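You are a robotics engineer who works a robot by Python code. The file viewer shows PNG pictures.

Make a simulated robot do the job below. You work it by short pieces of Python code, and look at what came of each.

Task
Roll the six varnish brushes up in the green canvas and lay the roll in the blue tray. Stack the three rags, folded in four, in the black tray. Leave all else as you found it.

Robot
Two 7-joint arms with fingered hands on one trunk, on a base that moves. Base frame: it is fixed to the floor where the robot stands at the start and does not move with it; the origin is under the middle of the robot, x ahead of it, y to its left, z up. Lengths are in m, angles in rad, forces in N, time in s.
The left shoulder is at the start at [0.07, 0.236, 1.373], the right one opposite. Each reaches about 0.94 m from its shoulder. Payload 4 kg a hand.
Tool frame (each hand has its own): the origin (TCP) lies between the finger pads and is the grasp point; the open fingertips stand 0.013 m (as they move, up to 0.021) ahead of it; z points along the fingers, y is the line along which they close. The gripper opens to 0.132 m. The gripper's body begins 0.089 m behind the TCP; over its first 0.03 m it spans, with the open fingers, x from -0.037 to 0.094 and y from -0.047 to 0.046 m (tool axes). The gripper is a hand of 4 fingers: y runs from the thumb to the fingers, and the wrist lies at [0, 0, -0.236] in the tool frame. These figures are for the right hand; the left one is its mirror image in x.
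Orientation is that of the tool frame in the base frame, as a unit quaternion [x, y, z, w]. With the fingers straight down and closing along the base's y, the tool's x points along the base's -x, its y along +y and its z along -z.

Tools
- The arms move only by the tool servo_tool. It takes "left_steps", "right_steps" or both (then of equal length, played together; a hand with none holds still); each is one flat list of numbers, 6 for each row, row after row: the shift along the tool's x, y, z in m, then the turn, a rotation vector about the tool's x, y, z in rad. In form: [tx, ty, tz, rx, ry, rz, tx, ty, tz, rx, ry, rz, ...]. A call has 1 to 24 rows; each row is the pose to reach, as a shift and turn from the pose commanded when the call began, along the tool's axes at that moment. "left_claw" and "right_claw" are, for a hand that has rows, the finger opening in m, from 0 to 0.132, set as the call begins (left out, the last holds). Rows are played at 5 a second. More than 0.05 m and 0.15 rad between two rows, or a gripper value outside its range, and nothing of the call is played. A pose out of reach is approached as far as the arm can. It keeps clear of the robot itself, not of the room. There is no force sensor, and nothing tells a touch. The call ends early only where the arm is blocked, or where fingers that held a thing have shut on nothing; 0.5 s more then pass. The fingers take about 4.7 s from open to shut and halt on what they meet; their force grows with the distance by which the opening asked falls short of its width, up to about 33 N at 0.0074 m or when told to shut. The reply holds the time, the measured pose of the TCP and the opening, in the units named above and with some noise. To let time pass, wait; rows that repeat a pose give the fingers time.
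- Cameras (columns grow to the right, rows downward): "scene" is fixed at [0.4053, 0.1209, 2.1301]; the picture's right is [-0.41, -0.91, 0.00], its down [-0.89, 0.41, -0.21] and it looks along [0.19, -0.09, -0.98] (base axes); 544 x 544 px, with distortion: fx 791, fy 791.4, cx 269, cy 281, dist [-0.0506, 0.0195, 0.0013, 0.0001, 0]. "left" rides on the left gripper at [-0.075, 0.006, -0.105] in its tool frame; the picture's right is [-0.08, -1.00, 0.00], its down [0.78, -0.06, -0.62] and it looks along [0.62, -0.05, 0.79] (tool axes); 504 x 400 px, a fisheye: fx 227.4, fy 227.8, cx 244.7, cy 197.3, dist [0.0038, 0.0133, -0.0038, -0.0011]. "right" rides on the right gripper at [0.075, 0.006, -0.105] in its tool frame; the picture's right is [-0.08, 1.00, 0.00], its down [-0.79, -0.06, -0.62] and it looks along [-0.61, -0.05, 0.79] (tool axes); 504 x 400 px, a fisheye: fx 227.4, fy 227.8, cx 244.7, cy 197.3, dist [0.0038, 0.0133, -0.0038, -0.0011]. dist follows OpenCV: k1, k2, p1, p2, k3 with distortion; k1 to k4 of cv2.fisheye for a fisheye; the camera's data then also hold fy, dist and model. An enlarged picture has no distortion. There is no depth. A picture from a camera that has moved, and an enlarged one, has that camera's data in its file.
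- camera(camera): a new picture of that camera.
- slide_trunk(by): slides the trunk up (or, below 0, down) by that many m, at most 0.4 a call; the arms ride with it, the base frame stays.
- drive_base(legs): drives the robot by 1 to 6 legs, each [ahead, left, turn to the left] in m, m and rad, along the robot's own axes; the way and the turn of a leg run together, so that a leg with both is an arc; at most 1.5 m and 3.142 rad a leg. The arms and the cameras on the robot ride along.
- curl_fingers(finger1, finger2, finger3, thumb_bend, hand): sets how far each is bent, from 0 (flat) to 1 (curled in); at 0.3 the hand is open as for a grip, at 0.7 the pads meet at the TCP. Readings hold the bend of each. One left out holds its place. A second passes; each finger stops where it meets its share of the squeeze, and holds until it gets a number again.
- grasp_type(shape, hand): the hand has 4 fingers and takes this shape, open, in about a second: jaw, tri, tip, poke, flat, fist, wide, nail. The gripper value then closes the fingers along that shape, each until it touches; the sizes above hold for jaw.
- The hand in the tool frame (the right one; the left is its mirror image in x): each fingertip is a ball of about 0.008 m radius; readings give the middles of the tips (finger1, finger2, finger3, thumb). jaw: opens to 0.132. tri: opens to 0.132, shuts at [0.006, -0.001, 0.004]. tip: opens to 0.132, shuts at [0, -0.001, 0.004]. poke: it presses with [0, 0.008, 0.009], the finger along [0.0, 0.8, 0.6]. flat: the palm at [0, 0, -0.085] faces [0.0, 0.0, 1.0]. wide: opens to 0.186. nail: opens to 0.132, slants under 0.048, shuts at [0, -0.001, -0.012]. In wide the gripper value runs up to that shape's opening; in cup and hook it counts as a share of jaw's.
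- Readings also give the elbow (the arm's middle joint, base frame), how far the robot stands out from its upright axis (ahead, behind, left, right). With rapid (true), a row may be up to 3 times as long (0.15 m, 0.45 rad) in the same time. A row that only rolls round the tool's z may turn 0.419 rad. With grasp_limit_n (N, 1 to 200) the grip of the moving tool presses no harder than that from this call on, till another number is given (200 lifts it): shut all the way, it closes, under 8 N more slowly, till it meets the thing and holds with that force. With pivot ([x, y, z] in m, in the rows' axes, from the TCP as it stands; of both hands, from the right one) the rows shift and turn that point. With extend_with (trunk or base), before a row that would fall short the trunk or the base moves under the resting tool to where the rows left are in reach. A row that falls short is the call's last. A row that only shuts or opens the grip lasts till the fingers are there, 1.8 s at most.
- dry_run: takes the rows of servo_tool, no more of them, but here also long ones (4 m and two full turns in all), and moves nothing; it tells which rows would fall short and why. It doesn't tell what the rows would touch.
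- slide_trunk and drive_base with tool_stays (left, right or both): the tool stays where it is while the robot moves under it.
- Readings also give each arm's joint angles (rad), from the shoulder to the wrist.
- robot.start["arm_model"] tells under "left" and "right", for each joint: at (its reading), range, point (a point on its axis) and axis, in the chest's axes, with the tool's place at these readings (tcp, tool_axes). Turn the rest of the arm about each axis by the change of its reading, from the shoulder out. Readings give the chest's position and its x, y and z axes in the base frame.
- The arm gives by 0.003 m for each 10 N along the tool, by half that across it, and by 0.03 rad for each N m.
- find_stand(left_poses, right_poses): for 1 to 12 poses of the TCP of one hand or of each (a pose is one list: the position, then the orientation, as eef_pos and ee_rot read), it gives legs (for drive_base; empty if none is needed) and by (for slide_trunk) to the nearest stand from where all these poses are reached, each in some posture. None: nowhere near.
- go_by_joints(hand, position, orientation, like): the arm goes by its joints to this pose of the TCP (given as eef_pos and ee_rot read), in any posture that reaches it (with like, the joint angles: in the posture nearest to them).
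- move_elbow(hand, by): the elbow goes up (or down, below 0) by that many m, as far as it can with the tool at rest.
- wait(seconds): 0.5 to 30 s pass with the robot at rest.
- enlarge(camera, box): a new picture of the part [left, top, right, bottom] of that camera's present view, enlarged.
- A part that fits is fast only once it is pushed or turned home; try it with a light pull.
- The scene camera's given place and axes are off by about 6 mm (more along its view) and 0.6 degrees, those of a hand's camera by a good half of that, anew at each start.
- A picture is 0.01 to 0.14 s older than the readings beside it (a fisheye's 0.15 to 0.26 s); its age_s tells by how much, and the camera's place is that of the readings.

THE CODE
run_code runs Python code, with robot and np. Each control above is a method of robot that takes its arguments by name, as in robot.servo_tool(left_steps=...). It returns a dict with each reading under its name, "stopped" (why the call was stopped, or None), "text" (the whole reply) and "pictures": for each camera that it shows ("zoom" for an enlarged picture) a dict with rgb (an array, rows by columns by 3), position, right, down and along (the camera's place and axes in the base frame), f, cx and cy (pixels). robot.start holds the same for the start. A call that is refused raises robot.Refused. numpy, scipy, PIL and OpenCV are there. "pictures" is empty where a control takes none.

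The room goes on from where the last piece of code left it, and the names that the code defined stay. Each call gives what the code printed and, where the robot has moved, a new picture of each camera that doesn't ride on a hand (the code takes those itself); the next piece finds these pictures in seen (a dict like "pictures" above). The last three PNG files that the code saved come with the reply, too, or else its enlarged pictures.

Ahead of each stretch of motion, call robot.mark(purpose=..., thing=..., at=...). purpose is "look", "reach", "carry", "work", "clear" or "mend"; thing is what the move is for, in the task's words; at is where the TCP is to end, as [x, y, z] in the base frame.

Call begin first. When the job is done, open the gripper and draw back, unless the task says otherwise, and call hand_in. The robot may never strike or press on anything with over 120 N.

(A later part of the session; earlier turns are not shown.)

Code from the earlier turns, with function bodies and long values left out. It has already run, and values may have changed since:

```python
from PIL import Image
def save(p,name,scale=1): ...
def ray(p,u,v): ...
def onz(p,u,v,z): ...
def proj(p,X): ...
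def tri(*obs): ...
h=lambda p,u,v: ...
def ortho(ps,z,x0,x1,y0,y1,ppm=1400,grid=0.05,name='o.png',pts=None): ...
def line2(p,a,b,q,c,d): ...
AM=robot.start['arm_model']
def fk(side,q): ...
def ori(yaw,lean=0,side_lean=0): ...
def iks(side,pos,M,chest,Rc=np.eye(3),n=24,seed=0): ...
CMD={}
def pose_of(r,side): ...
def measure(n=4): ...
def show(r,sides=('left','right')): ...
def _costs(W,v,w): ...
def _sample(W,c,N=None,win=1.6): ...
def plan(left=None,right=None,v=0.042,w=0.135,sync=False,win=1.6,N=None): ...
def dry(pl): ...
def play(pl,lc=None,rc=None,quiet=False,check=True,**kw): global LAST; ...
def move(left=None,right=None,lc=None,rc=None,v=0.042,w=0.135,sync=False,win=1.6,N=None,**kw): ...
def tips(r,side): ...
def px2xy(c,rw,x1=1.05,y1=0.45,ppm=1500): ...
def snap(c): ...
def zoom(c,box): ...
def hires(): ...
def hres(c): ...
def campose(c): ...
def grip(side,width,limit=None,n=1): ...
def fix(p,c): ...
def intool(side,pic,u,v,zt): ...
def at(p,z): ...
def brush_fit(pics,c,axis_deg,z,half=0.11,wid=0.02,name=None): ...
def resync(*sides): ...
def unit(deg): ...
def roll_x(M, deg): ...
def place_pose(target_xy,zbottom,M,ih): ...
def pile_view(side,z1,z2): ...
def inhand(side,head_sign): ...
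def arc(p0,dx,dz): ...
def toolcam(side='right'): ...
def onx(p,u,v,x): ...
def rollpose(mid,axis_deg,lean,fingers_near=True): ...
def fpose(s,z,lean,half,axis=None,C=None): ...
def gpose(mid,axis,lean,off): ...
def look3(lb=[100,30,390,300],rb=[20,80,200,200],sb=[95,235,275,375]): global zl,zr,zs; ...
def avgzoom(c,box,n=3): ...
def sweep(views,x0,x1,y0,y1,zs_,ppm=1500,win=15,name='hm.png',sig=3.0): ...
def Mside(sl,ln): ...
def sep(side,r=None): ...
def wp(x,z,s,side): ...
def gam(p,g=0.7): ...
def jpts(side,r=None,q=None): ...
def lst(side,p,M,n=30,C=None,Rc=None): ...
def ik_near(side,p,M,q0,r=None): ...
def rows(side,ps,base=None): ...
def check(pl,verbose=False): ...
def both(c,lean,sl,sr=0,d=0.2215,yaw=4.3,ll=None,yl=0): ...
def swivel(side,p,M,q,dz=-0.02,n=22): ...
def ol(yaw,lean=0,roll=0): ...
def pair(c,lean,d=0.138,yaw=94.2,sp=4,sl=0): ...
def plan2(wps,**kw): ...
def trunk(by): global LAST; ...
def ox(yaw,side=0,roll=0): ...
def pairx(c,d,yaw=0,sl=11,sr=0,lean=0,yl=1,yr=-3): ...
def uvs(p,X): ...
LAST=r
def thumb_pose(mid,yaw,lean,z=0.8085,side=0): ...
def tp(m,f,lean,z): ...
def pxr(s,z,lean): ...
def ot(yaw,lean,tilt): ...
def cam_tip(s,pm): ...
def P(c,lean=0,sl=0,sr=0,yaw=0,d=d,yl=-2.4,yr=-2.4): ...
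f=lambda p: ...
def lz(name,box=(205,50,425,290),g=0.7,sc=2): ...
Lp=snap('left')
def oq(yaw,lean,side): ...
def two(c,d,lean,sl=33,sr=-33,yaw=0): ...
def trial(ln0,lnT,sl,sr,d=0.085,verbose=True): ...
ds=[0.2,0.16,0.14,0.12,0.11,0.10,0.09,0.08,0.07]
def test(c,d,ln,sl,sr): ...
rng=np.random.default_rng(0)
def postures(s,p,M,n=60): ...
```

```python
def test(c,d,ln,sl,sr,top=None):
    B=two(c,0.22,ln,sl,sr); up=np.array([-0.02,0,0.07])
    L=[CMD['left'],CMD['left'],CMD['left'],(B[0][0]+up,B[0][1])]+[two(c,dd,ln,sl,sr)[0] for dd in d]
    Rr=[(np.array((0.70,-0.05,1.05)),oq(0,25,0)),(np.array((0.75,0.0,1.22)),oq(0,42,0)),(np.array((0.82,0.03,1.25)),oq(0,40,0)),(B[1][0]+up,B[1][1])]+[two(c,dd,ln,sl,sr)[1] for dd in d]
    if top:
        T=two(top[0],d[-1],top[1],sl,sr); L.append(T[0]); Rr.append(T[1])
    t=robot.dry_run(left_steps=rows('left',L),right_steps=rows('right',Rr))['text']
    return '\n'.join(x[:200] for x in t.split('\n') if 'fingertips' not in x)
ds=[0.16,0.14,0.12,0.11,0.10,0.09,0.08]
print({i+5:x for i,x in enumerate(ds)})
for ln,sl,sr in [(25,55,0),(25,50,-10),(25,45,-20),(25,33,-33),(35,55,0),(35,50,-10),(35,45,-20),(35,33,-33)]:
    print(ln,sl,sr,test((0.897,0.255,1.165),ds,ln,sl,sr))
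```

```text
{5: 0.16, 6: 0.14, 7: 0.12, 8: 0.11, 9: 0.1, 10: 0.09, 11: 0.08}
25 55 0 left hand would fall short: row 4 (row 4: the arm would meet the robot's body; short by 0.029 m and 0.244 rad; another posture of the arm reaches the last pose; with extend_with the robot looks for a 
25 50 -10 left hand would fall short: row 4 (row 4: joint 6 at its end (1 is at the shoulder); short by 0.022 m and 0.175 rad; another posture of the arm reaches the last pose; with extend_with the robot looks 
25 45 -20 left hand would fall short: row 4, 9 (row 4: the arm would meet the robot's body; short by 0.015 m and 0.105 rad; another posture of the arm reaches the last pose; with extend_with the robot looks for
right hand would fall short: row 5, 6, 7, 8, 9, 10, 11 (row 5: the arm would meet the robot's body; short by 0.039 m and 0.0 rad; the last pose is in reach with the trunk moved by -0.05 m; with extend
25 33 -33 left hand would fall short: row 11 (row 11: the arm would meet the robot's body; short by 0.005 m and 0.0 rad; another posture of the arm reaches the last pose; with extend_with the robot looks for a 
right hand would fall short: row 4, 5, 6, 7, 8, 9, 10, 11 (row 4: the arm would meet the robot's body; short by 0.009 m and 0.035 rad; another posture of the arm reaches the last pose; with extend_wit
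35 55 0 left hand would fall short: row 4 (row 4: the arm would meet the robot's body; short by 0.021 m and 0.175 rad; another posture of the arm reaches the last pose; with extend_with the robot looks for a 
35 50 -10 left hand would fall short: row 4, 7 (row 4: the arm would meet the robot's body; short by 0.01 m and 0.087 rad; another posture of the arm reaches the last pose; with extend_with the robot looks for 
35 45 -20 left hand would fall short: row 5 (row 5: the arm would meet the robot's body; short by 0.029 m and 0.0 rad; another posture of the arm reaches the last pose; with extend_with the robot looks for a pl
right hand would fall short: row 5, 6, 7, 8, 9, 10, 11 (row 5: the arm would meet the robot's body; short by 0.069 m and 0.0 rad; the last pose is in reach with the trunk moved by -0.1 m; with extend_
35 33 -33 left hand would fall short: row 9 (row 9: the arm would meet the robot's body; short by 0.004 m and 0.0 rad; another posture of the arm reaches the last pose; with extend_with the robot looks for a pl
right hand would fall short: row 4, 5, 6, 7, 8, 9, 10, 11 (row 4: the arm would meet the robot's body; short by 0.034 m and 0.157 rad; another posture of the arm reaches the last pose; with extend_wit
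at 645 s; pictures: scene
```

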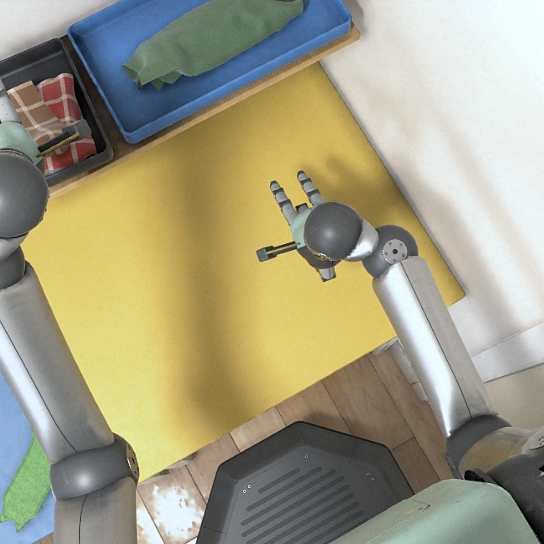

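```python
hl=(np.array([0.885,0.335,1.225]),oq(0,24,52)); hr=(np.array([0.872,0.195,1.24]),oq(0,28,-6))
pl=plan(left=[((0.862,0.31,1.25),oq(0,32,25),0.03),(*hl,0.03)],
        right=[((0.70,-0.055,1.05),oq(0,25,0),0.04),((0.745,0.0,1.215),oq(0,42,0),0.04),((0.81,0.09,1.26),oq(0,38,-2),0.04),(*hr,0.03)])
print(len(pl['left'])); print(check(pl,True)); print(dry(pl))
```

```text
17
left [0.865 0.252 1.245] [ 0.67 -0.17 -0.09  1.69 -0.7  -1.81  0.74] [0.47 0.3  1.21] 0.0
left [0.864 0.263 1.246] [ 0.66 -0.25  0.07  1.71 -0.71 -1.8   0.6 ] [0.47 0.28 1.21] 0.0
left [0.863 0.28  1.248] [ 0.7  -0.38  0.32  1.7  -0.71 -1.83  0.36] [0.47 0.25 1.23] 0.0
left [0.863 0.297 1.249] [ 0.73 -0.4   0.4   1.7  -0.29 -1.86 -0.1 ] [0.48 0.24 1.23] 0.0
left [0.864 0.311 1.247] [ 0.8  -0.4   0.5   1.64 -0.03 -1.92 -0.41] [0.49 0.25 1.25] 0.0
left [0.87  0.319 1.241] [ 0.9  -0.4   0.66  1.52  0.01 -1.96 -0.53] [0.51 0.25 1.27] 0.0
left [0.877 0.326 1.234] [ 0.99 -0.37  0.81  1.37  0.04 -2.   -0.61] [0.53 0.27 1.29] 0.0
left [0.883 0.333 1.227] [ 1.07 -0.32  0.96  1.2   0.   -2.01 -0.62] [0.54 0.29 1.31] 0.0045
left [0.885 0.335 1.225] [ 1.1  -0.29  1.    1.13 -0.   -2.01 -0.63] [0.55 0.3  1.32] 0.0057
left [0.885 0.335 1.225] [ 1.1  -0.29  1.    1.13 -0.   -2.01 -0.63] [0.55 0.3  1.32] 0.0057
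right [ 0.682 -0.073  0.922] [-0.01  0.02  0.07  1.81 -0.78 -1.56  0.83] [ 0.29 -0.13  1.11] 0.0
right [ 0.692 -0.063  0.995] [-0.02 -0.07  0.11  2.   -0.79 -1.65  0.75] [ 0.29 -0.1   1.11] 0.0
right [ 0.706 -0.048  1.071] [ 0.02 -0.14  0.1   2.16 -0.79 -1.73  0.7 ] [ 0.3  -0.07  1.11] 0.0
right [ 0.725 -0.024  1.143] [ 0.11 -0.15  0.02  2.24 -0.79 -1.8   0.75] [ 0.33 -0.06  1.12] 0.0
right [0.748 0.004 1.211] [ 0.25 -0.16 -0.06  2.25 -0.8  -1.88  0.82] [ 0.38 -0.06  1.13] 0.0
right [0.788 0.06  1.245] [ 0.45 -0.2  -0.15  2.05 -0.77 -1.94  0.89] [ 0.44 -0.03  1.17] 0.0
right [0.825 0.115 1.255] [ 0.61 -0.24 -0.2   1.81 -0.72 -1.93  0.95] [ 0.48 -0.02  1.2 ] 0.0
right [0.854 0.165 1.246] [ 0.74 -0.28 -0.23  1.55 -0.66 -1.86  0.99] [ 0.5  -0.    1.23] 0.0
right [0.872 0.195 1.24 ] [ 0.82 -0.3  -0.23  1.38 -0.63 -1.8   1.  ] [0.52 0.01 1.26] 0.0
right [0.872 0.195 1.24 ] [ 0.82 -0.3  -0.23  1.38 -0.63 -1.8   1.  ] [0.52 0.01 1.26] 0.0
{'left': (np.float64(0.0057), np.float64(0.0), np.float64(0.24)), 'right': (np.float64(0.0), np.float64(0.06), np.float64(-0.13))}
left hand would fall short: row 14, 15, 16, 17 (row 14: joint 6 at its end (1 is at the shoulder); short by 0.006 m and 0.07 rad; another posture of the arm reaches the last pose; with extend_with the robot looks for a place from which the rows are in reach)
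left fingertips at the last pose, as now bent (base frame): [[0.965, 0.329, 1.288], [0.906, 0.33, 1.231], [0.982, 0.359, 1.257], [0.862, 0.332, 1.212]]
right fingertips at the last pose, as now bent (base frame): [[0.957, 0.215, 1.301], [0.9, 0.194, 1.248], [0.959, 0.17, 1.296], [0.847, 0.194, 1.223]]
at 645 s; pictures: scene
```

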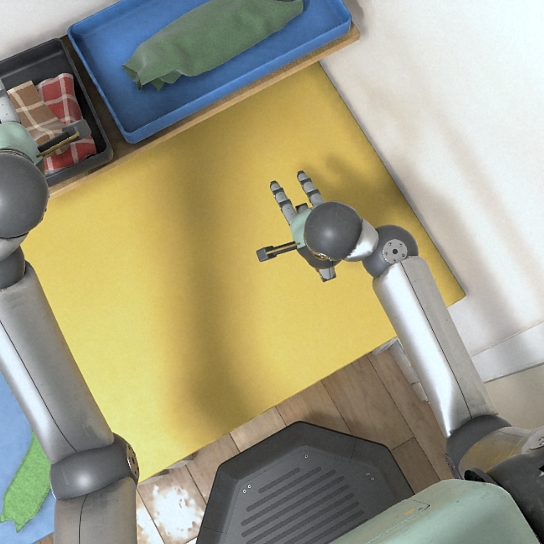

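```python
for mid in [[((0.87,0.29,1.245),oq(0,55,5),0.03),((0.88,0.32,1.235),oq(0,50,35),0.03)],
            [((0.87,0.29,1.245),oq(0,62,10),0.03),((0.88,0.32,1.235),oq(0,50,52),0.03)],
            [((0.88,0.31,1.235),oq(0,50,25),0.03)],
            [((0.89,0.32,1.225),oq(0,45,45),0.03)]]:
    pl=plan(left=mid+[(*hl,0.03)])
    print(len(pl['left']),dry(pl)[:230])
# joint-space way
q0=np.array(LAST['left_joint angles'])
for m,q,e in postures('left',*hl,30)[:4]: print(round(m,2),q.round(2),e.round(2))
q1=postures('left',*hl,30)[0][1]
C=np.array(LAST['chest position']); A_=np.array(LAST['chest axes']).T
for t in np.linspace(0,1,9):
    tt,Q,_=fk('left',q0+(q1-q0)*t); print((C+A_@tt).round(3),(A_@Q)[:,2].round(2))
```

```text
13 every row is in reach
left fingertips at the last pose, as now bent (base frame): [[0.965, 0.329, 1.288], [0.906, 0.33, 1.231], [0.982, 0.359, 1.257], [0.862, 0.332, 1.212]]
15 every row is in reach
left fingertips at the last pose, as now bent (base frame): [[0.965, 0.329, 1.288], [0.906, 0.33, 1.231], [0.982, 0.359, 1.257], [0.862, 0.332, 1.212]]
11 left hand would fall short: row 4, 5, 6, 7, 8, 9, 11 (row 4: the arm would meet the robot's body; short by 0.007 m and 0.07 rad; another posture of the arm reaches the last pose; with extend_with the robot looks for a place from w
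11 left hand would fall short: row 11 (row 11: joint 6 at its end (1 is at the shoulder); short by 0.004 m and 0.052 rad; another posture of the arm reaches the last pose; with extend_with the robot looks for a place from which the r
0.79 [ 1.58  0.72 -1.75  1.07 -0.67  0.83  2.01] [0.5  0.57 1.45]
0.76 [ 1.57  0.72 -1.72  1.06 -0.71  0.82  1.99] [0.5  0.57 1.45]
0.69 [ 1.54  0.71 -1.66  1.04 -0.77  0.8   1.94] [0.5  0.57 1.45]
0.6 [ 1.51  0.7  -1.57  1.01 -0.87  0.77  1.86] [0.5  0.57 1.44]
[0.861 0.25  1.246] [ 0.59  0.05 -0.81]
[0.914 0.188 1.291] [ 0.76 -0.08 -0.64]
[0.941 0.131 1.311] [ 0.82 -0.24 -0.52]
[0.951 0.094 1.305] [ 0.79 -0.4  -0.46]
[0.95  0.088 1.28 ] [ 0.7  -0.54 -0.47]
[0.944 0.114 1.248] [ 0.58 -0.63 -0.52]
[0.933 0.17  1.224] [ 0.45 -0.69 -0.56]
[0.913 0.247 1.214] [ 0.34 -0.74 -0.58]
[0.885 0.335 1.225] [ 0.25 -0.79 -0.56]
at 645 s; pictures: scene
```

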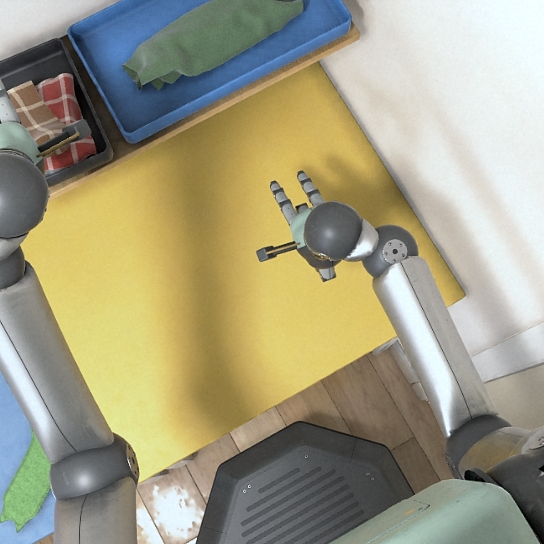

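```python
pl=plan(left=[((0.87,0.29,1.245),oq(0,55,5),0.03),((0.88,0.32,1.235),oq(0,50,35),0.03),(*hl,0.03)],
        right=[((0.70,-0.055,1.05),oq(0,25,0),0.04),((0.745,0.0,1.215),oq(0,42,0),0.04),((0.81,0.09,1.26),oq(0,38,-2),0.04),((0.872,0.185,1.24),hr[1],0.03)])
robot.mark(purpose='mend',thing='brown rag',at=[0.885,0.335,1.225])
play(pl,lc=0.045,rc=0.045)
Lq=snap('left'); Rq=snap('right')
Image.fromarray(np.concatenate([Lq['rgb'],Rq['rgb']],1)).resize((1764,700),Image.LANCZOS).save('hand_pair_o.png')
```

```text
t 650.2 stopped None
  left [0.884, 0.335, 1.2238] err mm [-1.   0.  -1.2] rot 0.002 w 0.0437 elbow [0.5201, 0.5299, 1.381] q [1.25, 0.536, -0.75, 0.752, -1.468, 0.255, 1.395]
  right [0.8726, 0.1836, 1.2393] err mm [ 0.6 -1.4 -0.7] rot 0.006 w 0.0451 elbow [0.5141, 0.0009, 1.245] q [0.785, -0.278, -0.253, 1.459, -0.51, -1.815, 0.883]
at 650 s; pictures: scene, hand_pair_o.png
```

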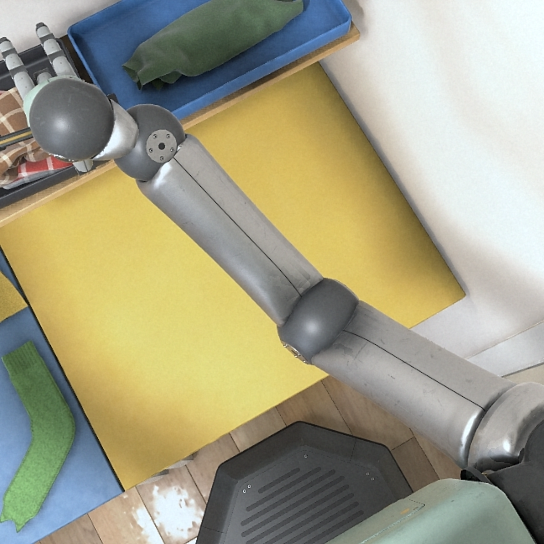

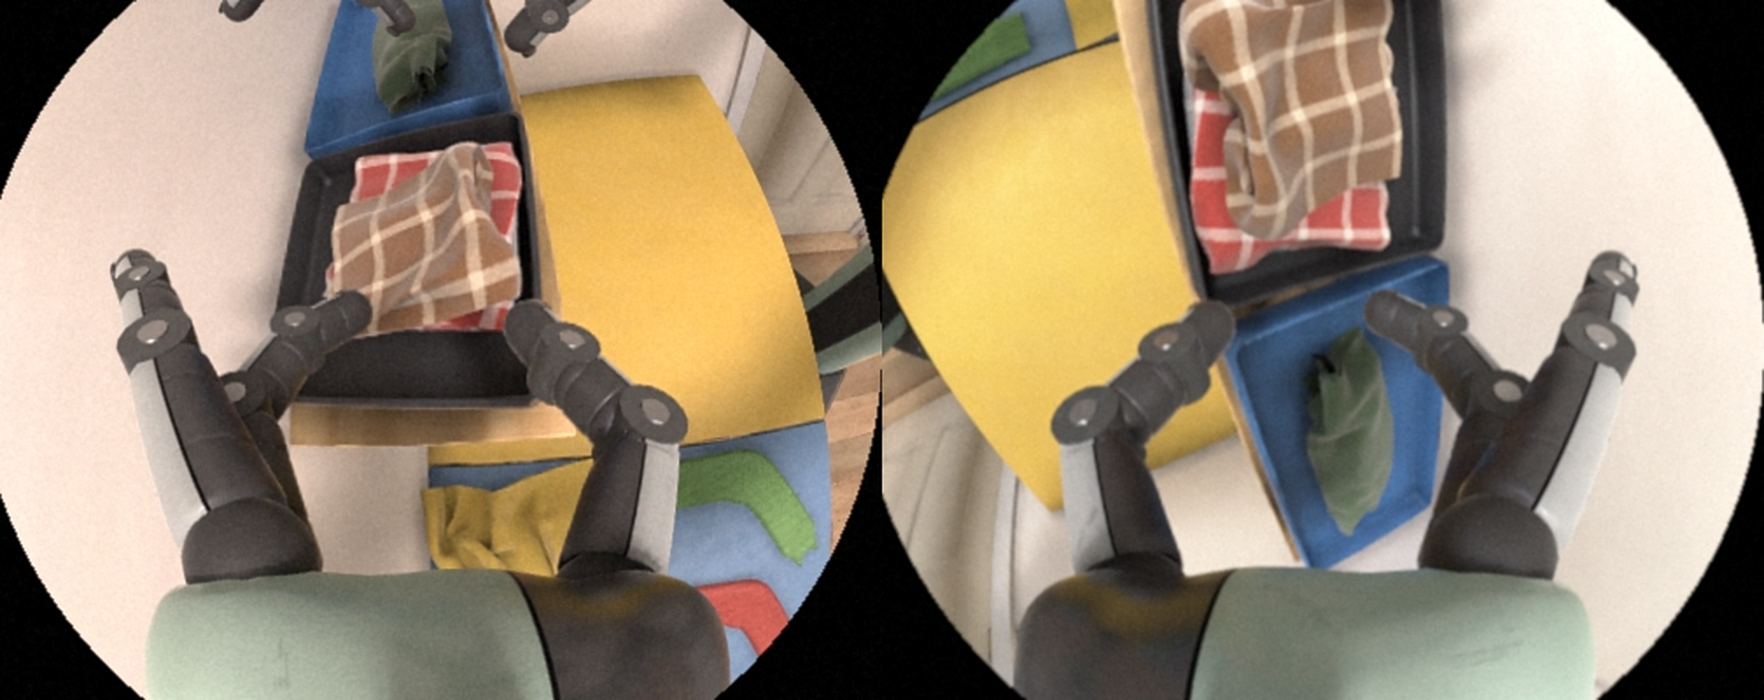

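```python
def gz(c,box,name,g=0.8,sc=2):
    a=avgzoom(c,list(box),4); a2=dict(a); a2['rgb']=(255*(a['rgb']/255.)**g).astype(np.uint8); save(a2,name,sc); return a
zl=gz('left',(178,70,308,200),'z_pl.png'); zr=gz('right',(165,0,315,150),'z_pr.png')
```

```text
at 650 s; pictures: z_pl.png, z_pr.png
```

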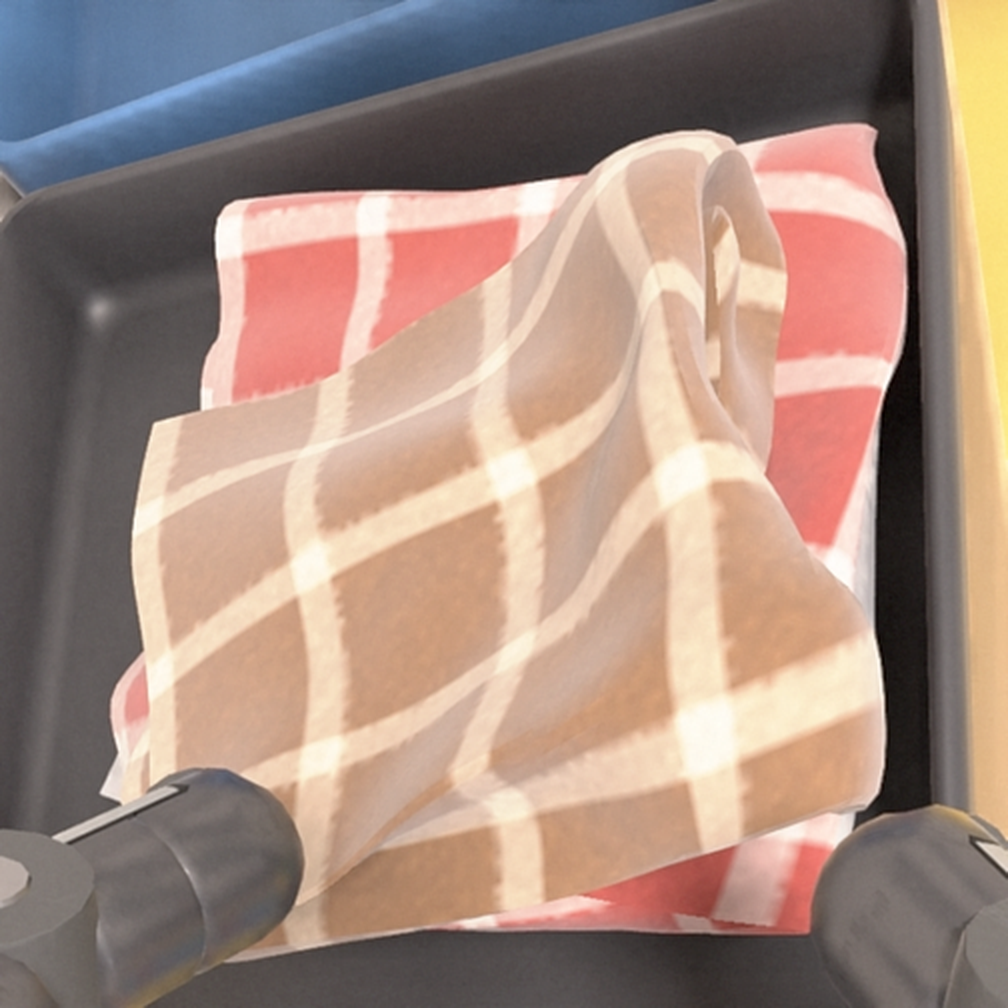

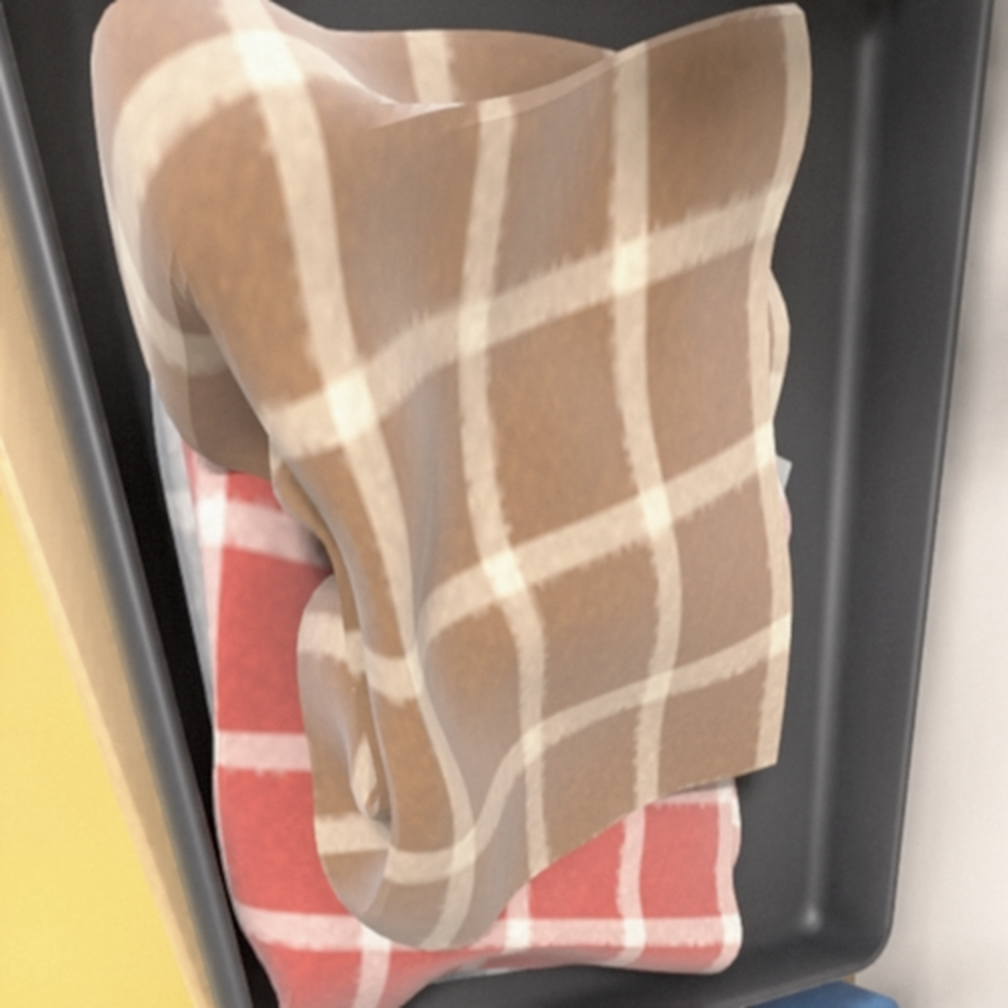

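```python
pts={'corner':((155,422),(775,765)),'1,1':((305,455),(655,687)),'2,1':((495,360),(530,745)),'3,1':((615,168),(462,852)),
'1,2':((310,565),(655,515)),'2,2':((510,470),(503,572)),'3,2':((655,280),(412,672)),'1,3':((320,758),(628,262)),'2,3':((515,655),(472,325)),'3,3':((680,475),(348,410)),
'3,4':((705,735),(265,55)),'0,2':((160,670),(765,445)),'0,1':((148,515),(778,635)),
'near wall j2':((780,290),(300,640)),'apex j2':((700,300),(365,680)),'apex j3':((755,465),(275,430)),'j4 near':((870,675),(135,160)),
'red a':((230,240),(725,930)),'red b':((372,215),(633,935)),'red c':((537,198),(515,930)),'red near':((885,372),(220,748)),'red near2':((838,562),(208,515))}
P3={}
for k,(l,r) in pts.items():
    X,res=tri(h(zl,*l),h(zr,*r)); P3[k]=X; print(k,X,res)
print(zl['position'],zr['position'])
```

```text
corner [0.998  0.208  1.1373] [0.0006, 0.0006]
1,1 [0.9581 0.2291 1.1474] [0.0008, 0.0008]
2,1 [0.9235 0.2225 1.1534] [0.0002, 0.0002]
3,1 [0.8993 0.2088 1.1706] [0.0001, 0.0001]
1,2 [0.9482 0.258  1.1613] [0.0001, 0.0001]
2,2 [0.9146 0.2511 1.166 ] [0.0, 0.0]
3,2 [0.8893 0.2388 1.1825] [0.0001, 0.0001]
1,3 [0.9418 0.2909 1.1644] [0.0001, 0.0001]
2,3 [0.9107 0.2818 1.17  ] [0.0001, 0.0001]
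3,3 [0.884  0.2698 1.1861] [0.0003, 0.0003]
3,4 [0.8809 0.3023 1.1837] [0.0005, 0.0005]
0,2 [0.9776 0.2684 1.1549] [0.0003, 0.0003]
0,1 [0.9873 0.2362 1.1496] [0.0002, 0.0002]
near wall j2 [0.873  0.2444 1.1828] [0.0003, 0.0003]
apex j2 [0.8845 0.238  1.176 ] [0.0005, 0.0005]
apex j3 [0.8752 0.2682 1.183 ] [0.0009, 0.0009]
j4 near [0.864  0.2943 1.1782] [0.0004, 0.0004]
red a [0.9876 0.1688 1.1337] [0.0001, 0.0001]
red b [0.9558 0.1749 1.138 ] [0.0003, 0.0003]
red c [0.9223 0.1838 1.1421] [0.0, 0.0]
red near [0.8662 0.2282 1.1411] [0.0002, 0.0002]
red near2 [0.8716 0.2622 1.148 ] [0.0003, 0.0003]
[0.8412 0.3735 1.3422] [0.826  0.2469 1.3447]
at 650 s; pictures: none, as the robot has not moved
```

```python
rowsI=[]
for z in (1.15,1.165,1.178):
    ims=[]
    for p in (Lp,zr,zl):
        ortho([p],z,0.85,0.95,0.15,0.33,ppm=3300,grid=0.02,name='tmp_o.png'); ims.append(np.array(Image.open('tmp_o.png')))
    rowsI.append(np.concatenate(ims,1))
Image.fromarray(np.concatenate(rowsI,0)).save('cmp_q.png')
import os; os.remove('tmp_o.png')
```

```text
at 650 s; pictures: cmp_q.png
```

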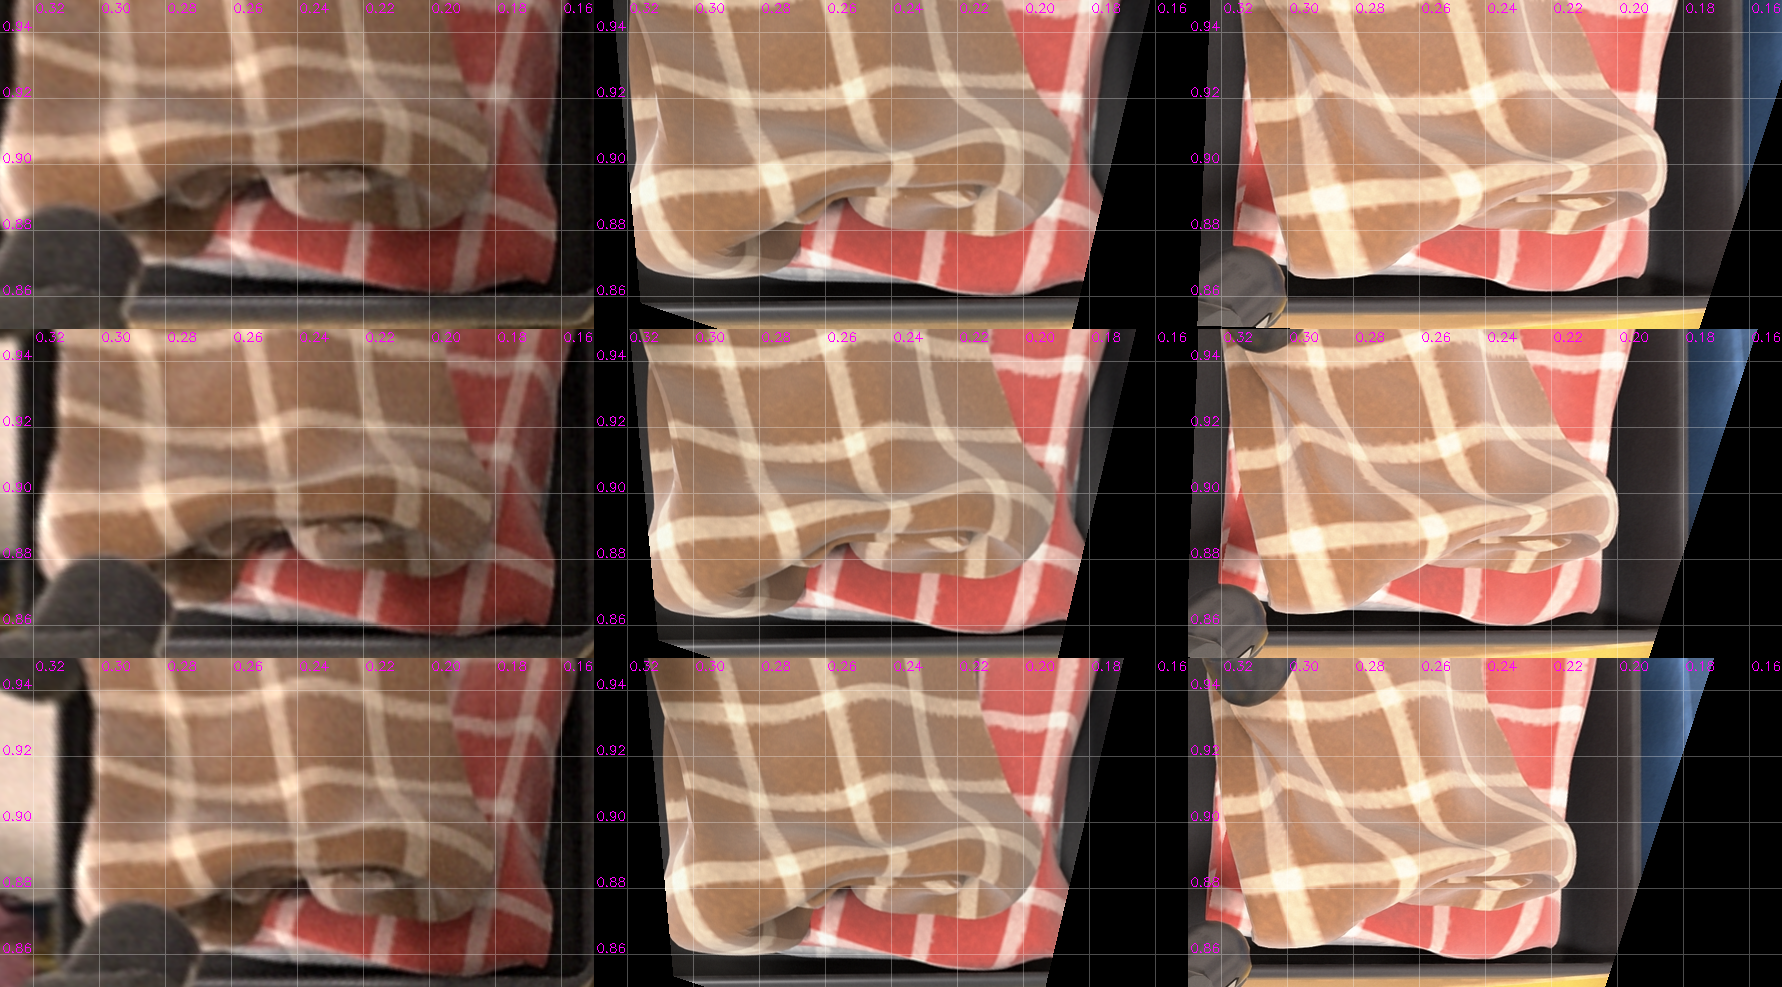

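```python
gL=(np.array([0.874,0.298,1.172]),oq(0,40,50)); gR=(np.array([0.890,0.217,1.168]),oq(0,16,-6))
pl=plan(left=[(gL[0]+[-0.012,0.018,0.024],gL[1],0.02),(*gL,0.01)],right=[(gR[0]+[-0.006,-0.002,0.03],gR[1],0.02),(*gR,0.01)],sync=True)
print(len(pl['left']),check(pl)); print(dry(pl))
```

```text
8 {'left': (np.float64(0.0), np.float64(0.03), np.float64(0.53)), 'right': (np.float64(0.0), np.float64(0.06), np.float64(0.01))}
every row is in reach
left fingertips at the last pose, as now bent (base frame): [[0.934, 0.291, 1.254], [0.899, 0.294, 1.189], [0.958, 0.322, 1.23], [0.85, 0.295, 1.149]]
right fingertips at the last pose, as now bent (base frame): [[0.986, 0.237, 1.21], [0.921, 0.216, 1.171], [0.987, 0.192, 1.205], [0.861, 0.216, 1.156]]
at 650 s; pictures: scene
```

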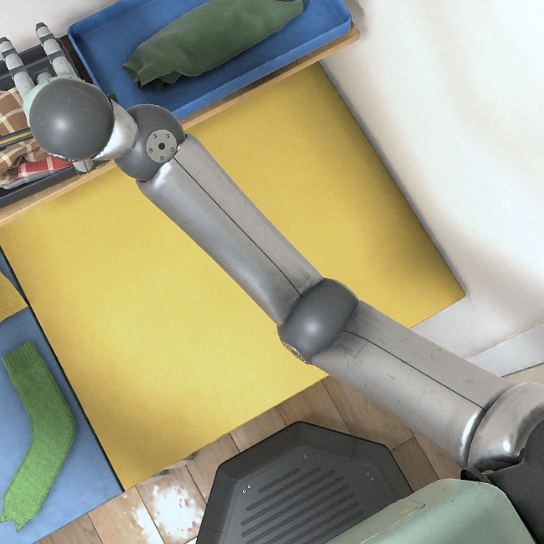

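```python
robot.mark(purpose='mend',thing='brown rag',at=gL[0].tolist())
play(pl,lc=0.036,rc=0.031)
print(tips(LAST,'left').round(3),tips(LAST,'right').round(3))
zl2=gz('left',(170,90,330,250),'z_rl.png'); zr2=gz('right',(160,90,320,250),'z_rr.png')
```

```text
t 653.3 stopped None
  left [0.873, 0.2982, 1.172] err mm [-1.   0.2  0. ] rot 0.005 w 0.0358 elbow [0.4549, 0.568, 1.304] q [0.92, 0.679, -0.724, 1.274, -1.052, 0.194, 1.45]
  right [0.8916, 0.2158, 1.1671] err mm [ 1.6 -1.2 -0.9] rot 0.005 w 0.0305 elbow [0.5319, 0.016, 1.2767] q [0.897, -0.319, -0.23, 1.061, -0.342, -1.702, 0.785]
[[0.934 0.29  1.252]
 [0.894 0.295 1.186]
 [0.958 0.323 1.231]
 [0.853 0.295 1.151]] [[0.986 0.236 1.21 ]
 [0.915 0.217 1.169]
 [0.988 0.191 1.206]
 [0.869 0.216 1.156]]
at 653 s; pictures: scene, z_rl.png, z_rr.png
```

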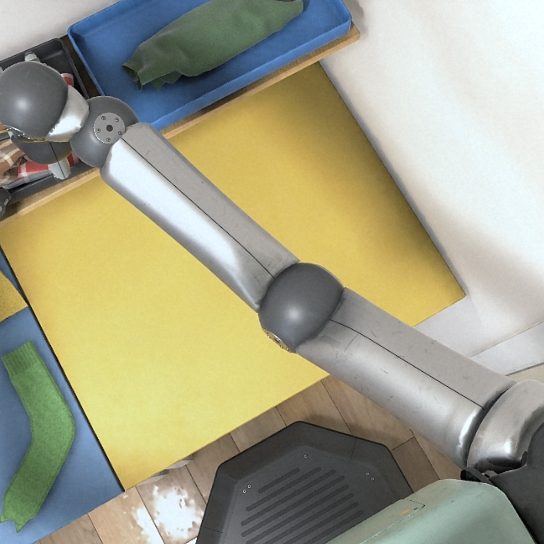

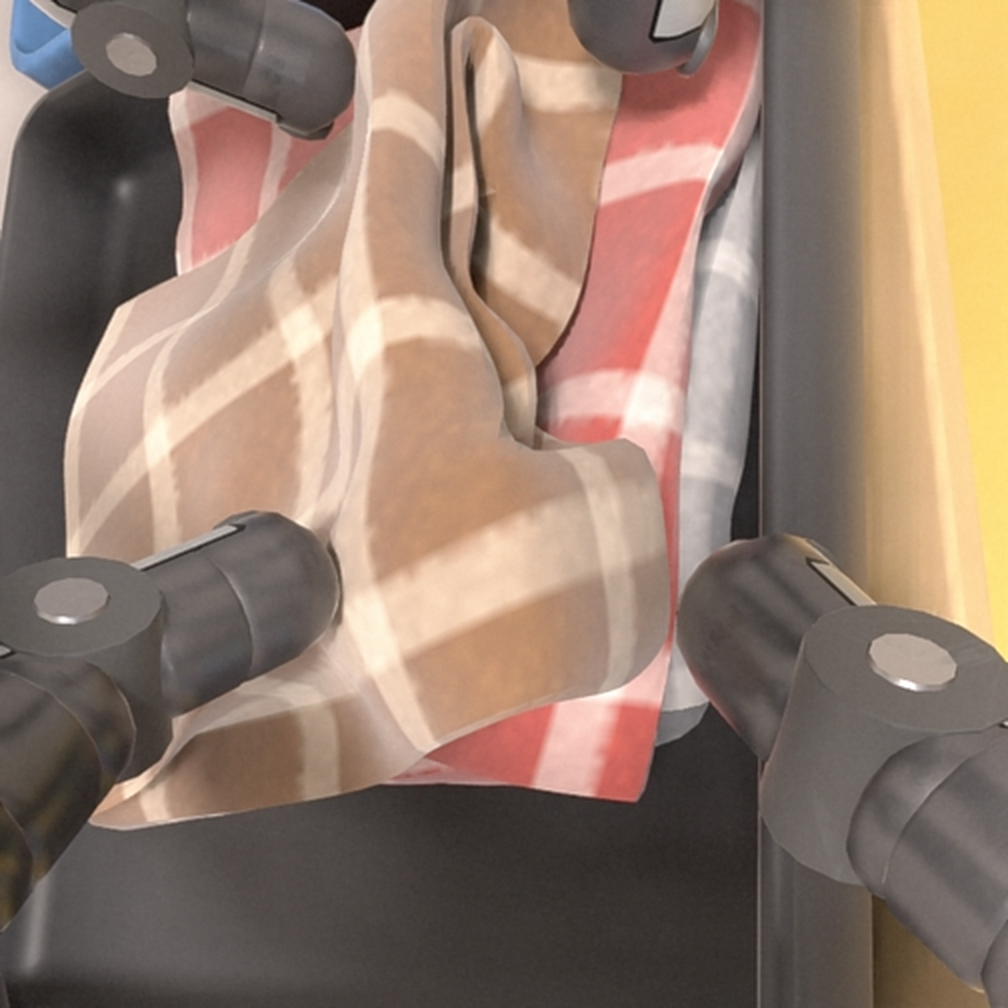

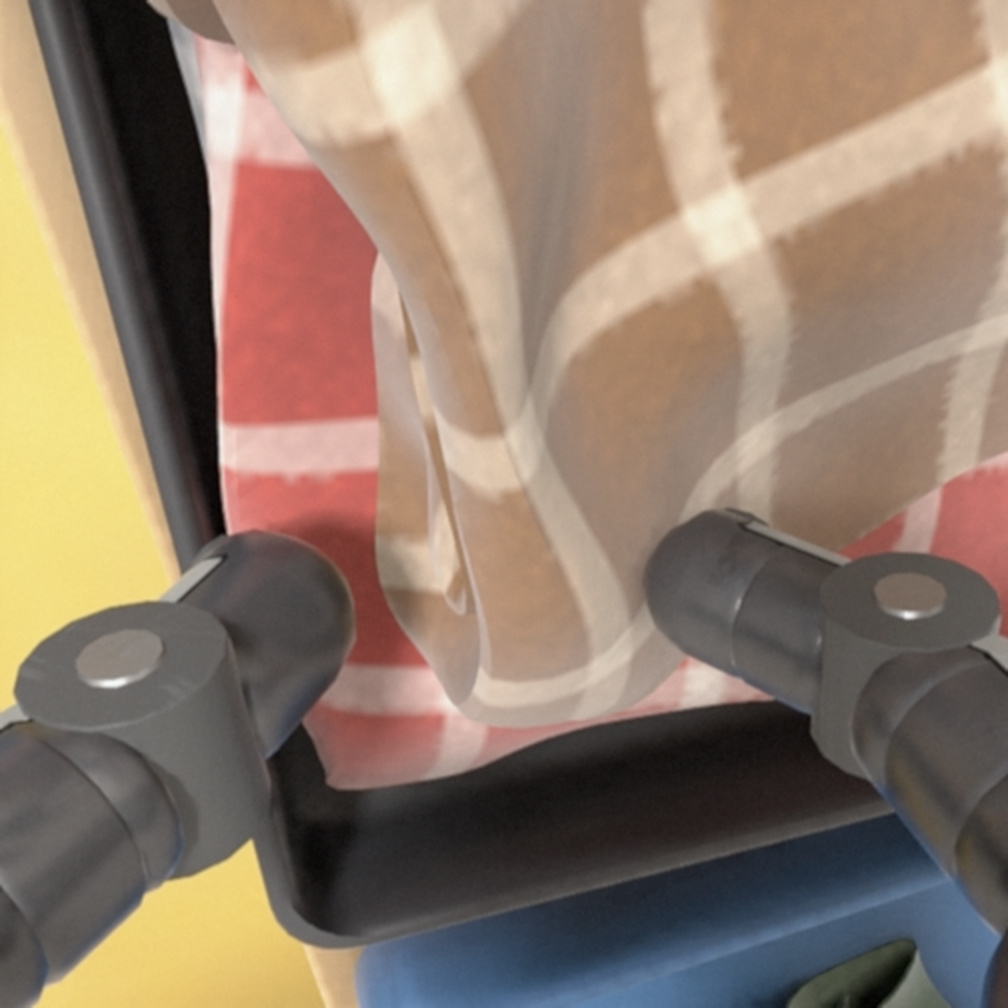

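```python
print(tri(h(zl2,618,90),h(zr2,380,570)))
print(tri(h(zl2,525,80),h(zr2,435,572)))
print(tri(h(zl2,410,120),h(zr2,475,465)))
print(tri(h(zl2,360,335),h(zr2,400,70)))
print('red',tri(h(zl2,650,175),h(zr2,300,445)))
print('red',tri(h(zl2,645,410),h(zr2,222,115)))
print(proj(zl2,tips(LAST,'right')[3])*2,proj(zl2,tips(LAST,'right')[1])*2)
print(proj(zr2,tips(LAST,'right')[3])*2,proj(zr2,tips(LAST,'right')[1])*2)
print('thumb',tri(h(zl2,635,5),h(zr2,280,605)),'finger',tri(h(zl2,300,75),h(zr2,715,575)))
for u,v in [(620,600),(600,470),(615,680),(650,470)]:
    print([onz(zl2,u/2,v/2,z).round(3).tolist() for z in (1.15,1.16,1.17)])
```

```text
(array([0.8828, 0.2086, 1.1359]), [0.0001, 0.0001])
(array([0.8874, 0.2154, 1.1524]), [0.0002, 0.0002])
(array([0.8887, 0.2354, 1.1742]), [0.0006, 0.0006])
(array([0.8845, 0.269 , 1.1845]), [0.0006, 0.0006])
red (array([0.8755, 0.2274, 1.1392]), [0.0005, 0.0005])
red (array([0.874 , 0.2628, 1.1415]), [0.0004, 0.0004])
[633.2381  13.9854] [290.2137  89.8107]
[272.4268 609.7097] [723.4553 574.5067]
thumb (array([0.8692, 0.2158, 1.1557]), [0.0009, 0.0009]) finger (array([0.9135, 0.2164, 1.1696]), [0.0009, 0.0009])
[[0.872, 0.29, 1.15], [0.866, 0.294, 1.16], [0.86, 0.297, 1.17]]
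[[0.875, 0.273, 1.15], [0.869, 0.278, 1.16], [0.863, 0.283, 1.17]]
[[0.872, 0.3, 1.15], [0.866, 0.302, 1.16], [0.86, 0.305, 1.17]]
[[0.868, 0.275, 1.15], [0.863, 0.279, 1.16], [0.857, 0.284, 1.17]]
at 653 s; pictures: none, as the robot has not moved
```

```python
move(left=[(*gL,0.01,5)],right=[(*gR,0.01,5)],lc=0.0,rc=0.0,N=7,check=False)
print(sep('left'),sep('right'))
print(tips(LAST,'left').round(3),tips(LAST,'right').round(3))
zl2=gz('left',(160,60,340,240),'z_sl.png'); zr2=gz('right',(150,60,330,240),'z_sr.png')
```

```text
t 657.4 stopped None
  left [0.8729, 0.2982, 1.1719] err mm [-1.1  0.2 -0.1] rot 0.005 w 0.0 elbow [0.4549, 0.568, 1.304] q [0.918, 0.679, -0.724, 1.276, -1.052, 0.194, 1.45]
  right [0.8916, 0.2159, 1.1671] err mm [ 1.6 -1.1 -0.9] rot 0.005 w 0.0 elbow [0.5319, 0.016, 1.2767] q [0.897, -0.319, -0.23, 1.061, -0.342, -1.702, 0.785]
0.0175 0.0164
[[0.924 0.281 1.235]
 [0.884 0.293 1.174]
 [0.944 0.31  1.206]
 [0.869 0.294 1.165]] [[0.976 0.238 1.195]
 [0.903 0.216 1.163]
 [0.969 0.194 1.184]
 [0.887 0.216 1.161]]
at 657 s; pictures: scene, z_sl.png, z_sr.png
```

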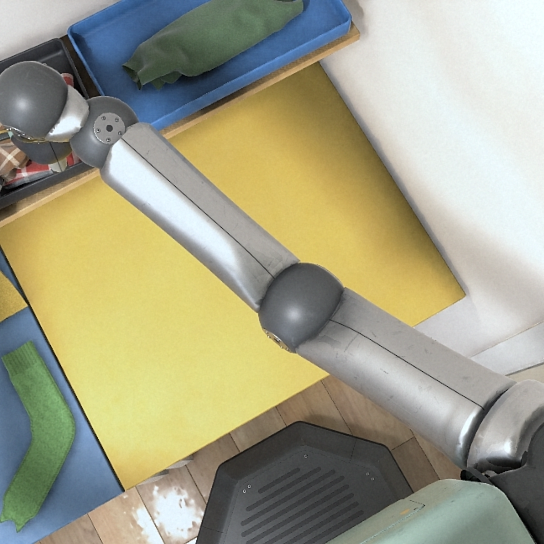

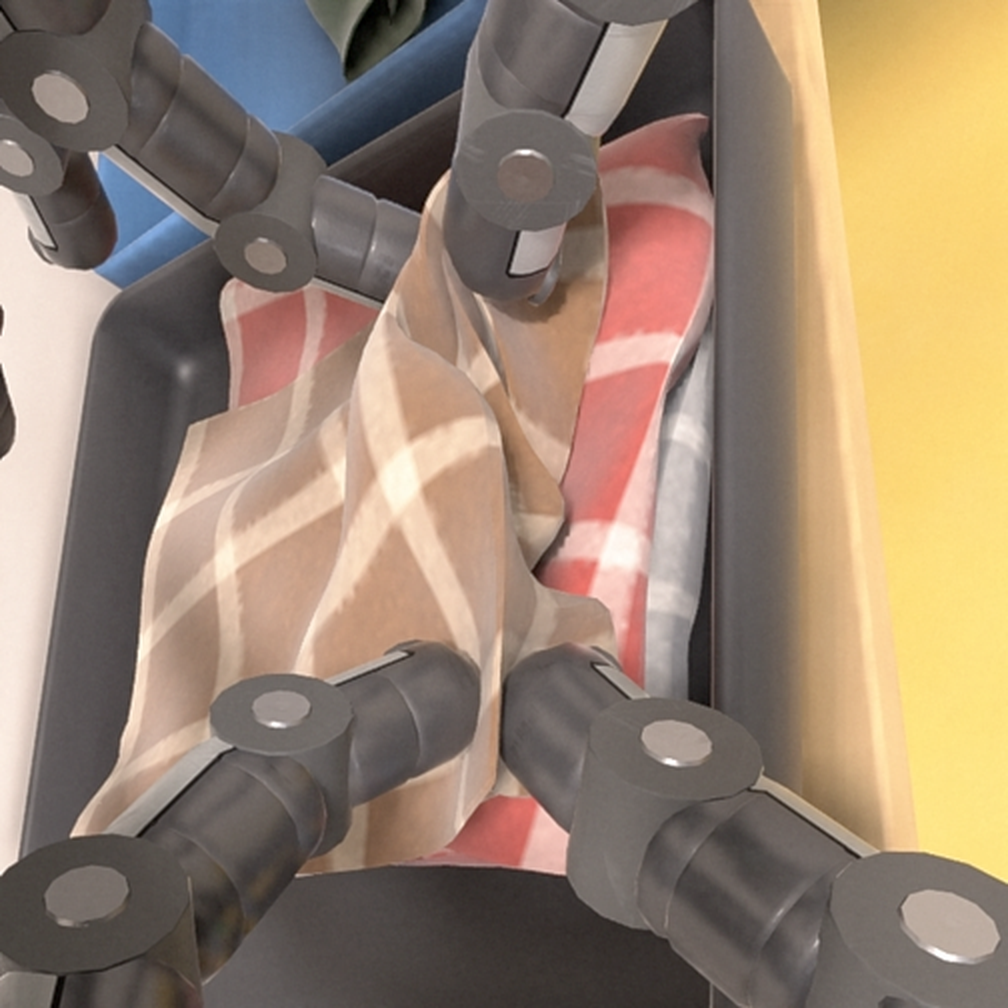

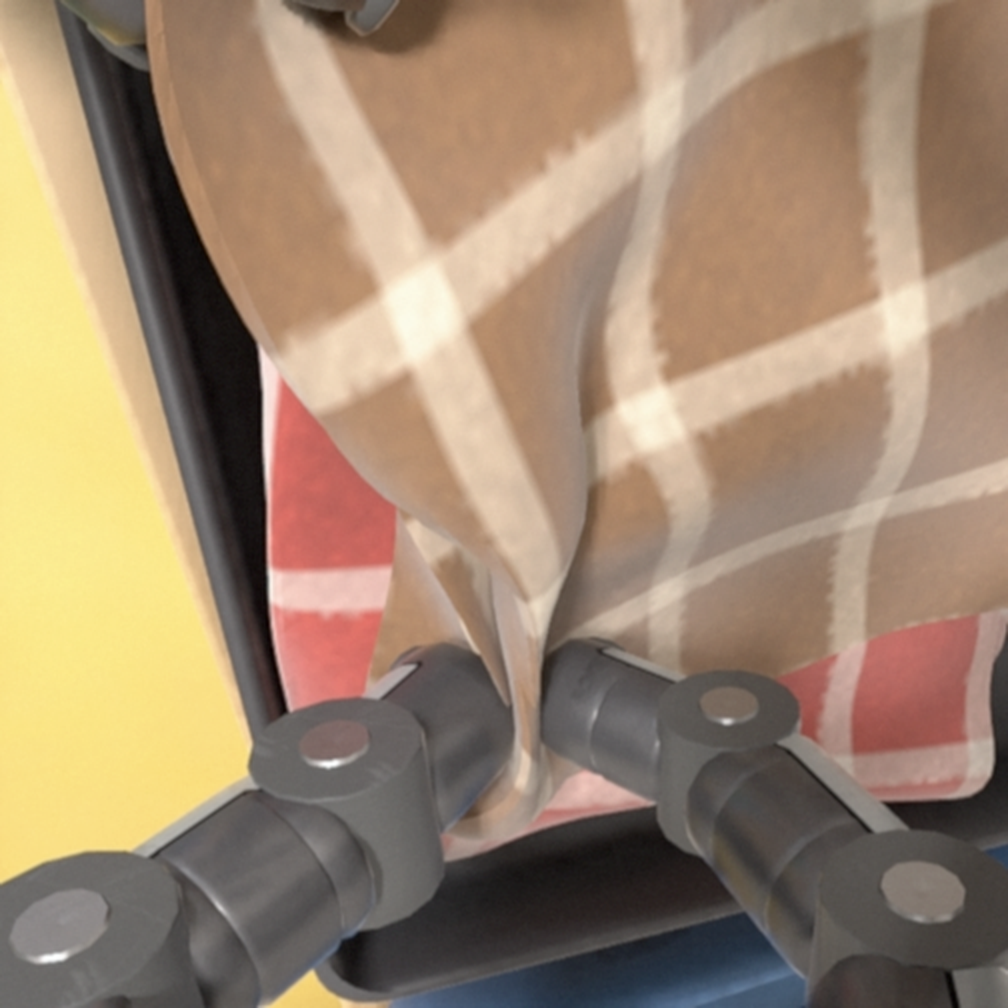

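```python
def tw(x,z,lnL,lnR,yl=0.294,yr=0.206,dx=0.0,dz=0.0,sl=50,sr=-6):
    return (np.array([x-dx,yl,z+dz]),oq(0,lnL,sl)),(np.array([x,yr,z]),oq(0,lnR,sr))
pl=plan2([(tw(0.897,1.19,40,22,0.298,0.214,0.012,0.003),0.01),(tw(0.918,1.228,43,33,0.296,0.209,0.006),0.016),(tw(0.95,1.275,47,44),0.018),(tw(0.962,1.312,50,50),0.016)])
print(len(pl['left']),check(pl))
robot.mark(purpose='mend',thing='brown rag',at=[0.962,0.294,1.312])
play(pl)
print(sep('left'),sep('right'))
Lq=snap('left'); Rq=snap('right')
zl2=gz('left',(170,30,410,270),'z_tl.png'); zr2=gz('right',(70,30,310,270),'z_tr.png')
```

```text
13 {'left': (np.float64(0.0), np.float64(0.37), np.float64(0.53)), 'right': (np.float64(0.0), np.float64(0.08), np.float64(-0.05))}
t 661.0 stopped None
  left [0.9608, 0.2945, 1.3119] err mm [-1.2  0.5 -0.1] rot 0.002 w 0.0 elbow [0.5198, 0.5309, 1.385] q [1.262, 0.541, -0.778, 0.962, -1.108, 0.243, 1.335]
  right [0.9627, 0.204, 1.3111] err mm [ 0.7 -2.  -0.9] rot 0.002 w 0.0 elbow [0.565, -0.052, 1.2899] q [0.991, -0.082, -0.586, 1.34, -0.265, -1.447, 0.904]
0.0175 0.0184
at 662 s; pictures: scene, z_tl.png, z_tr.png
```

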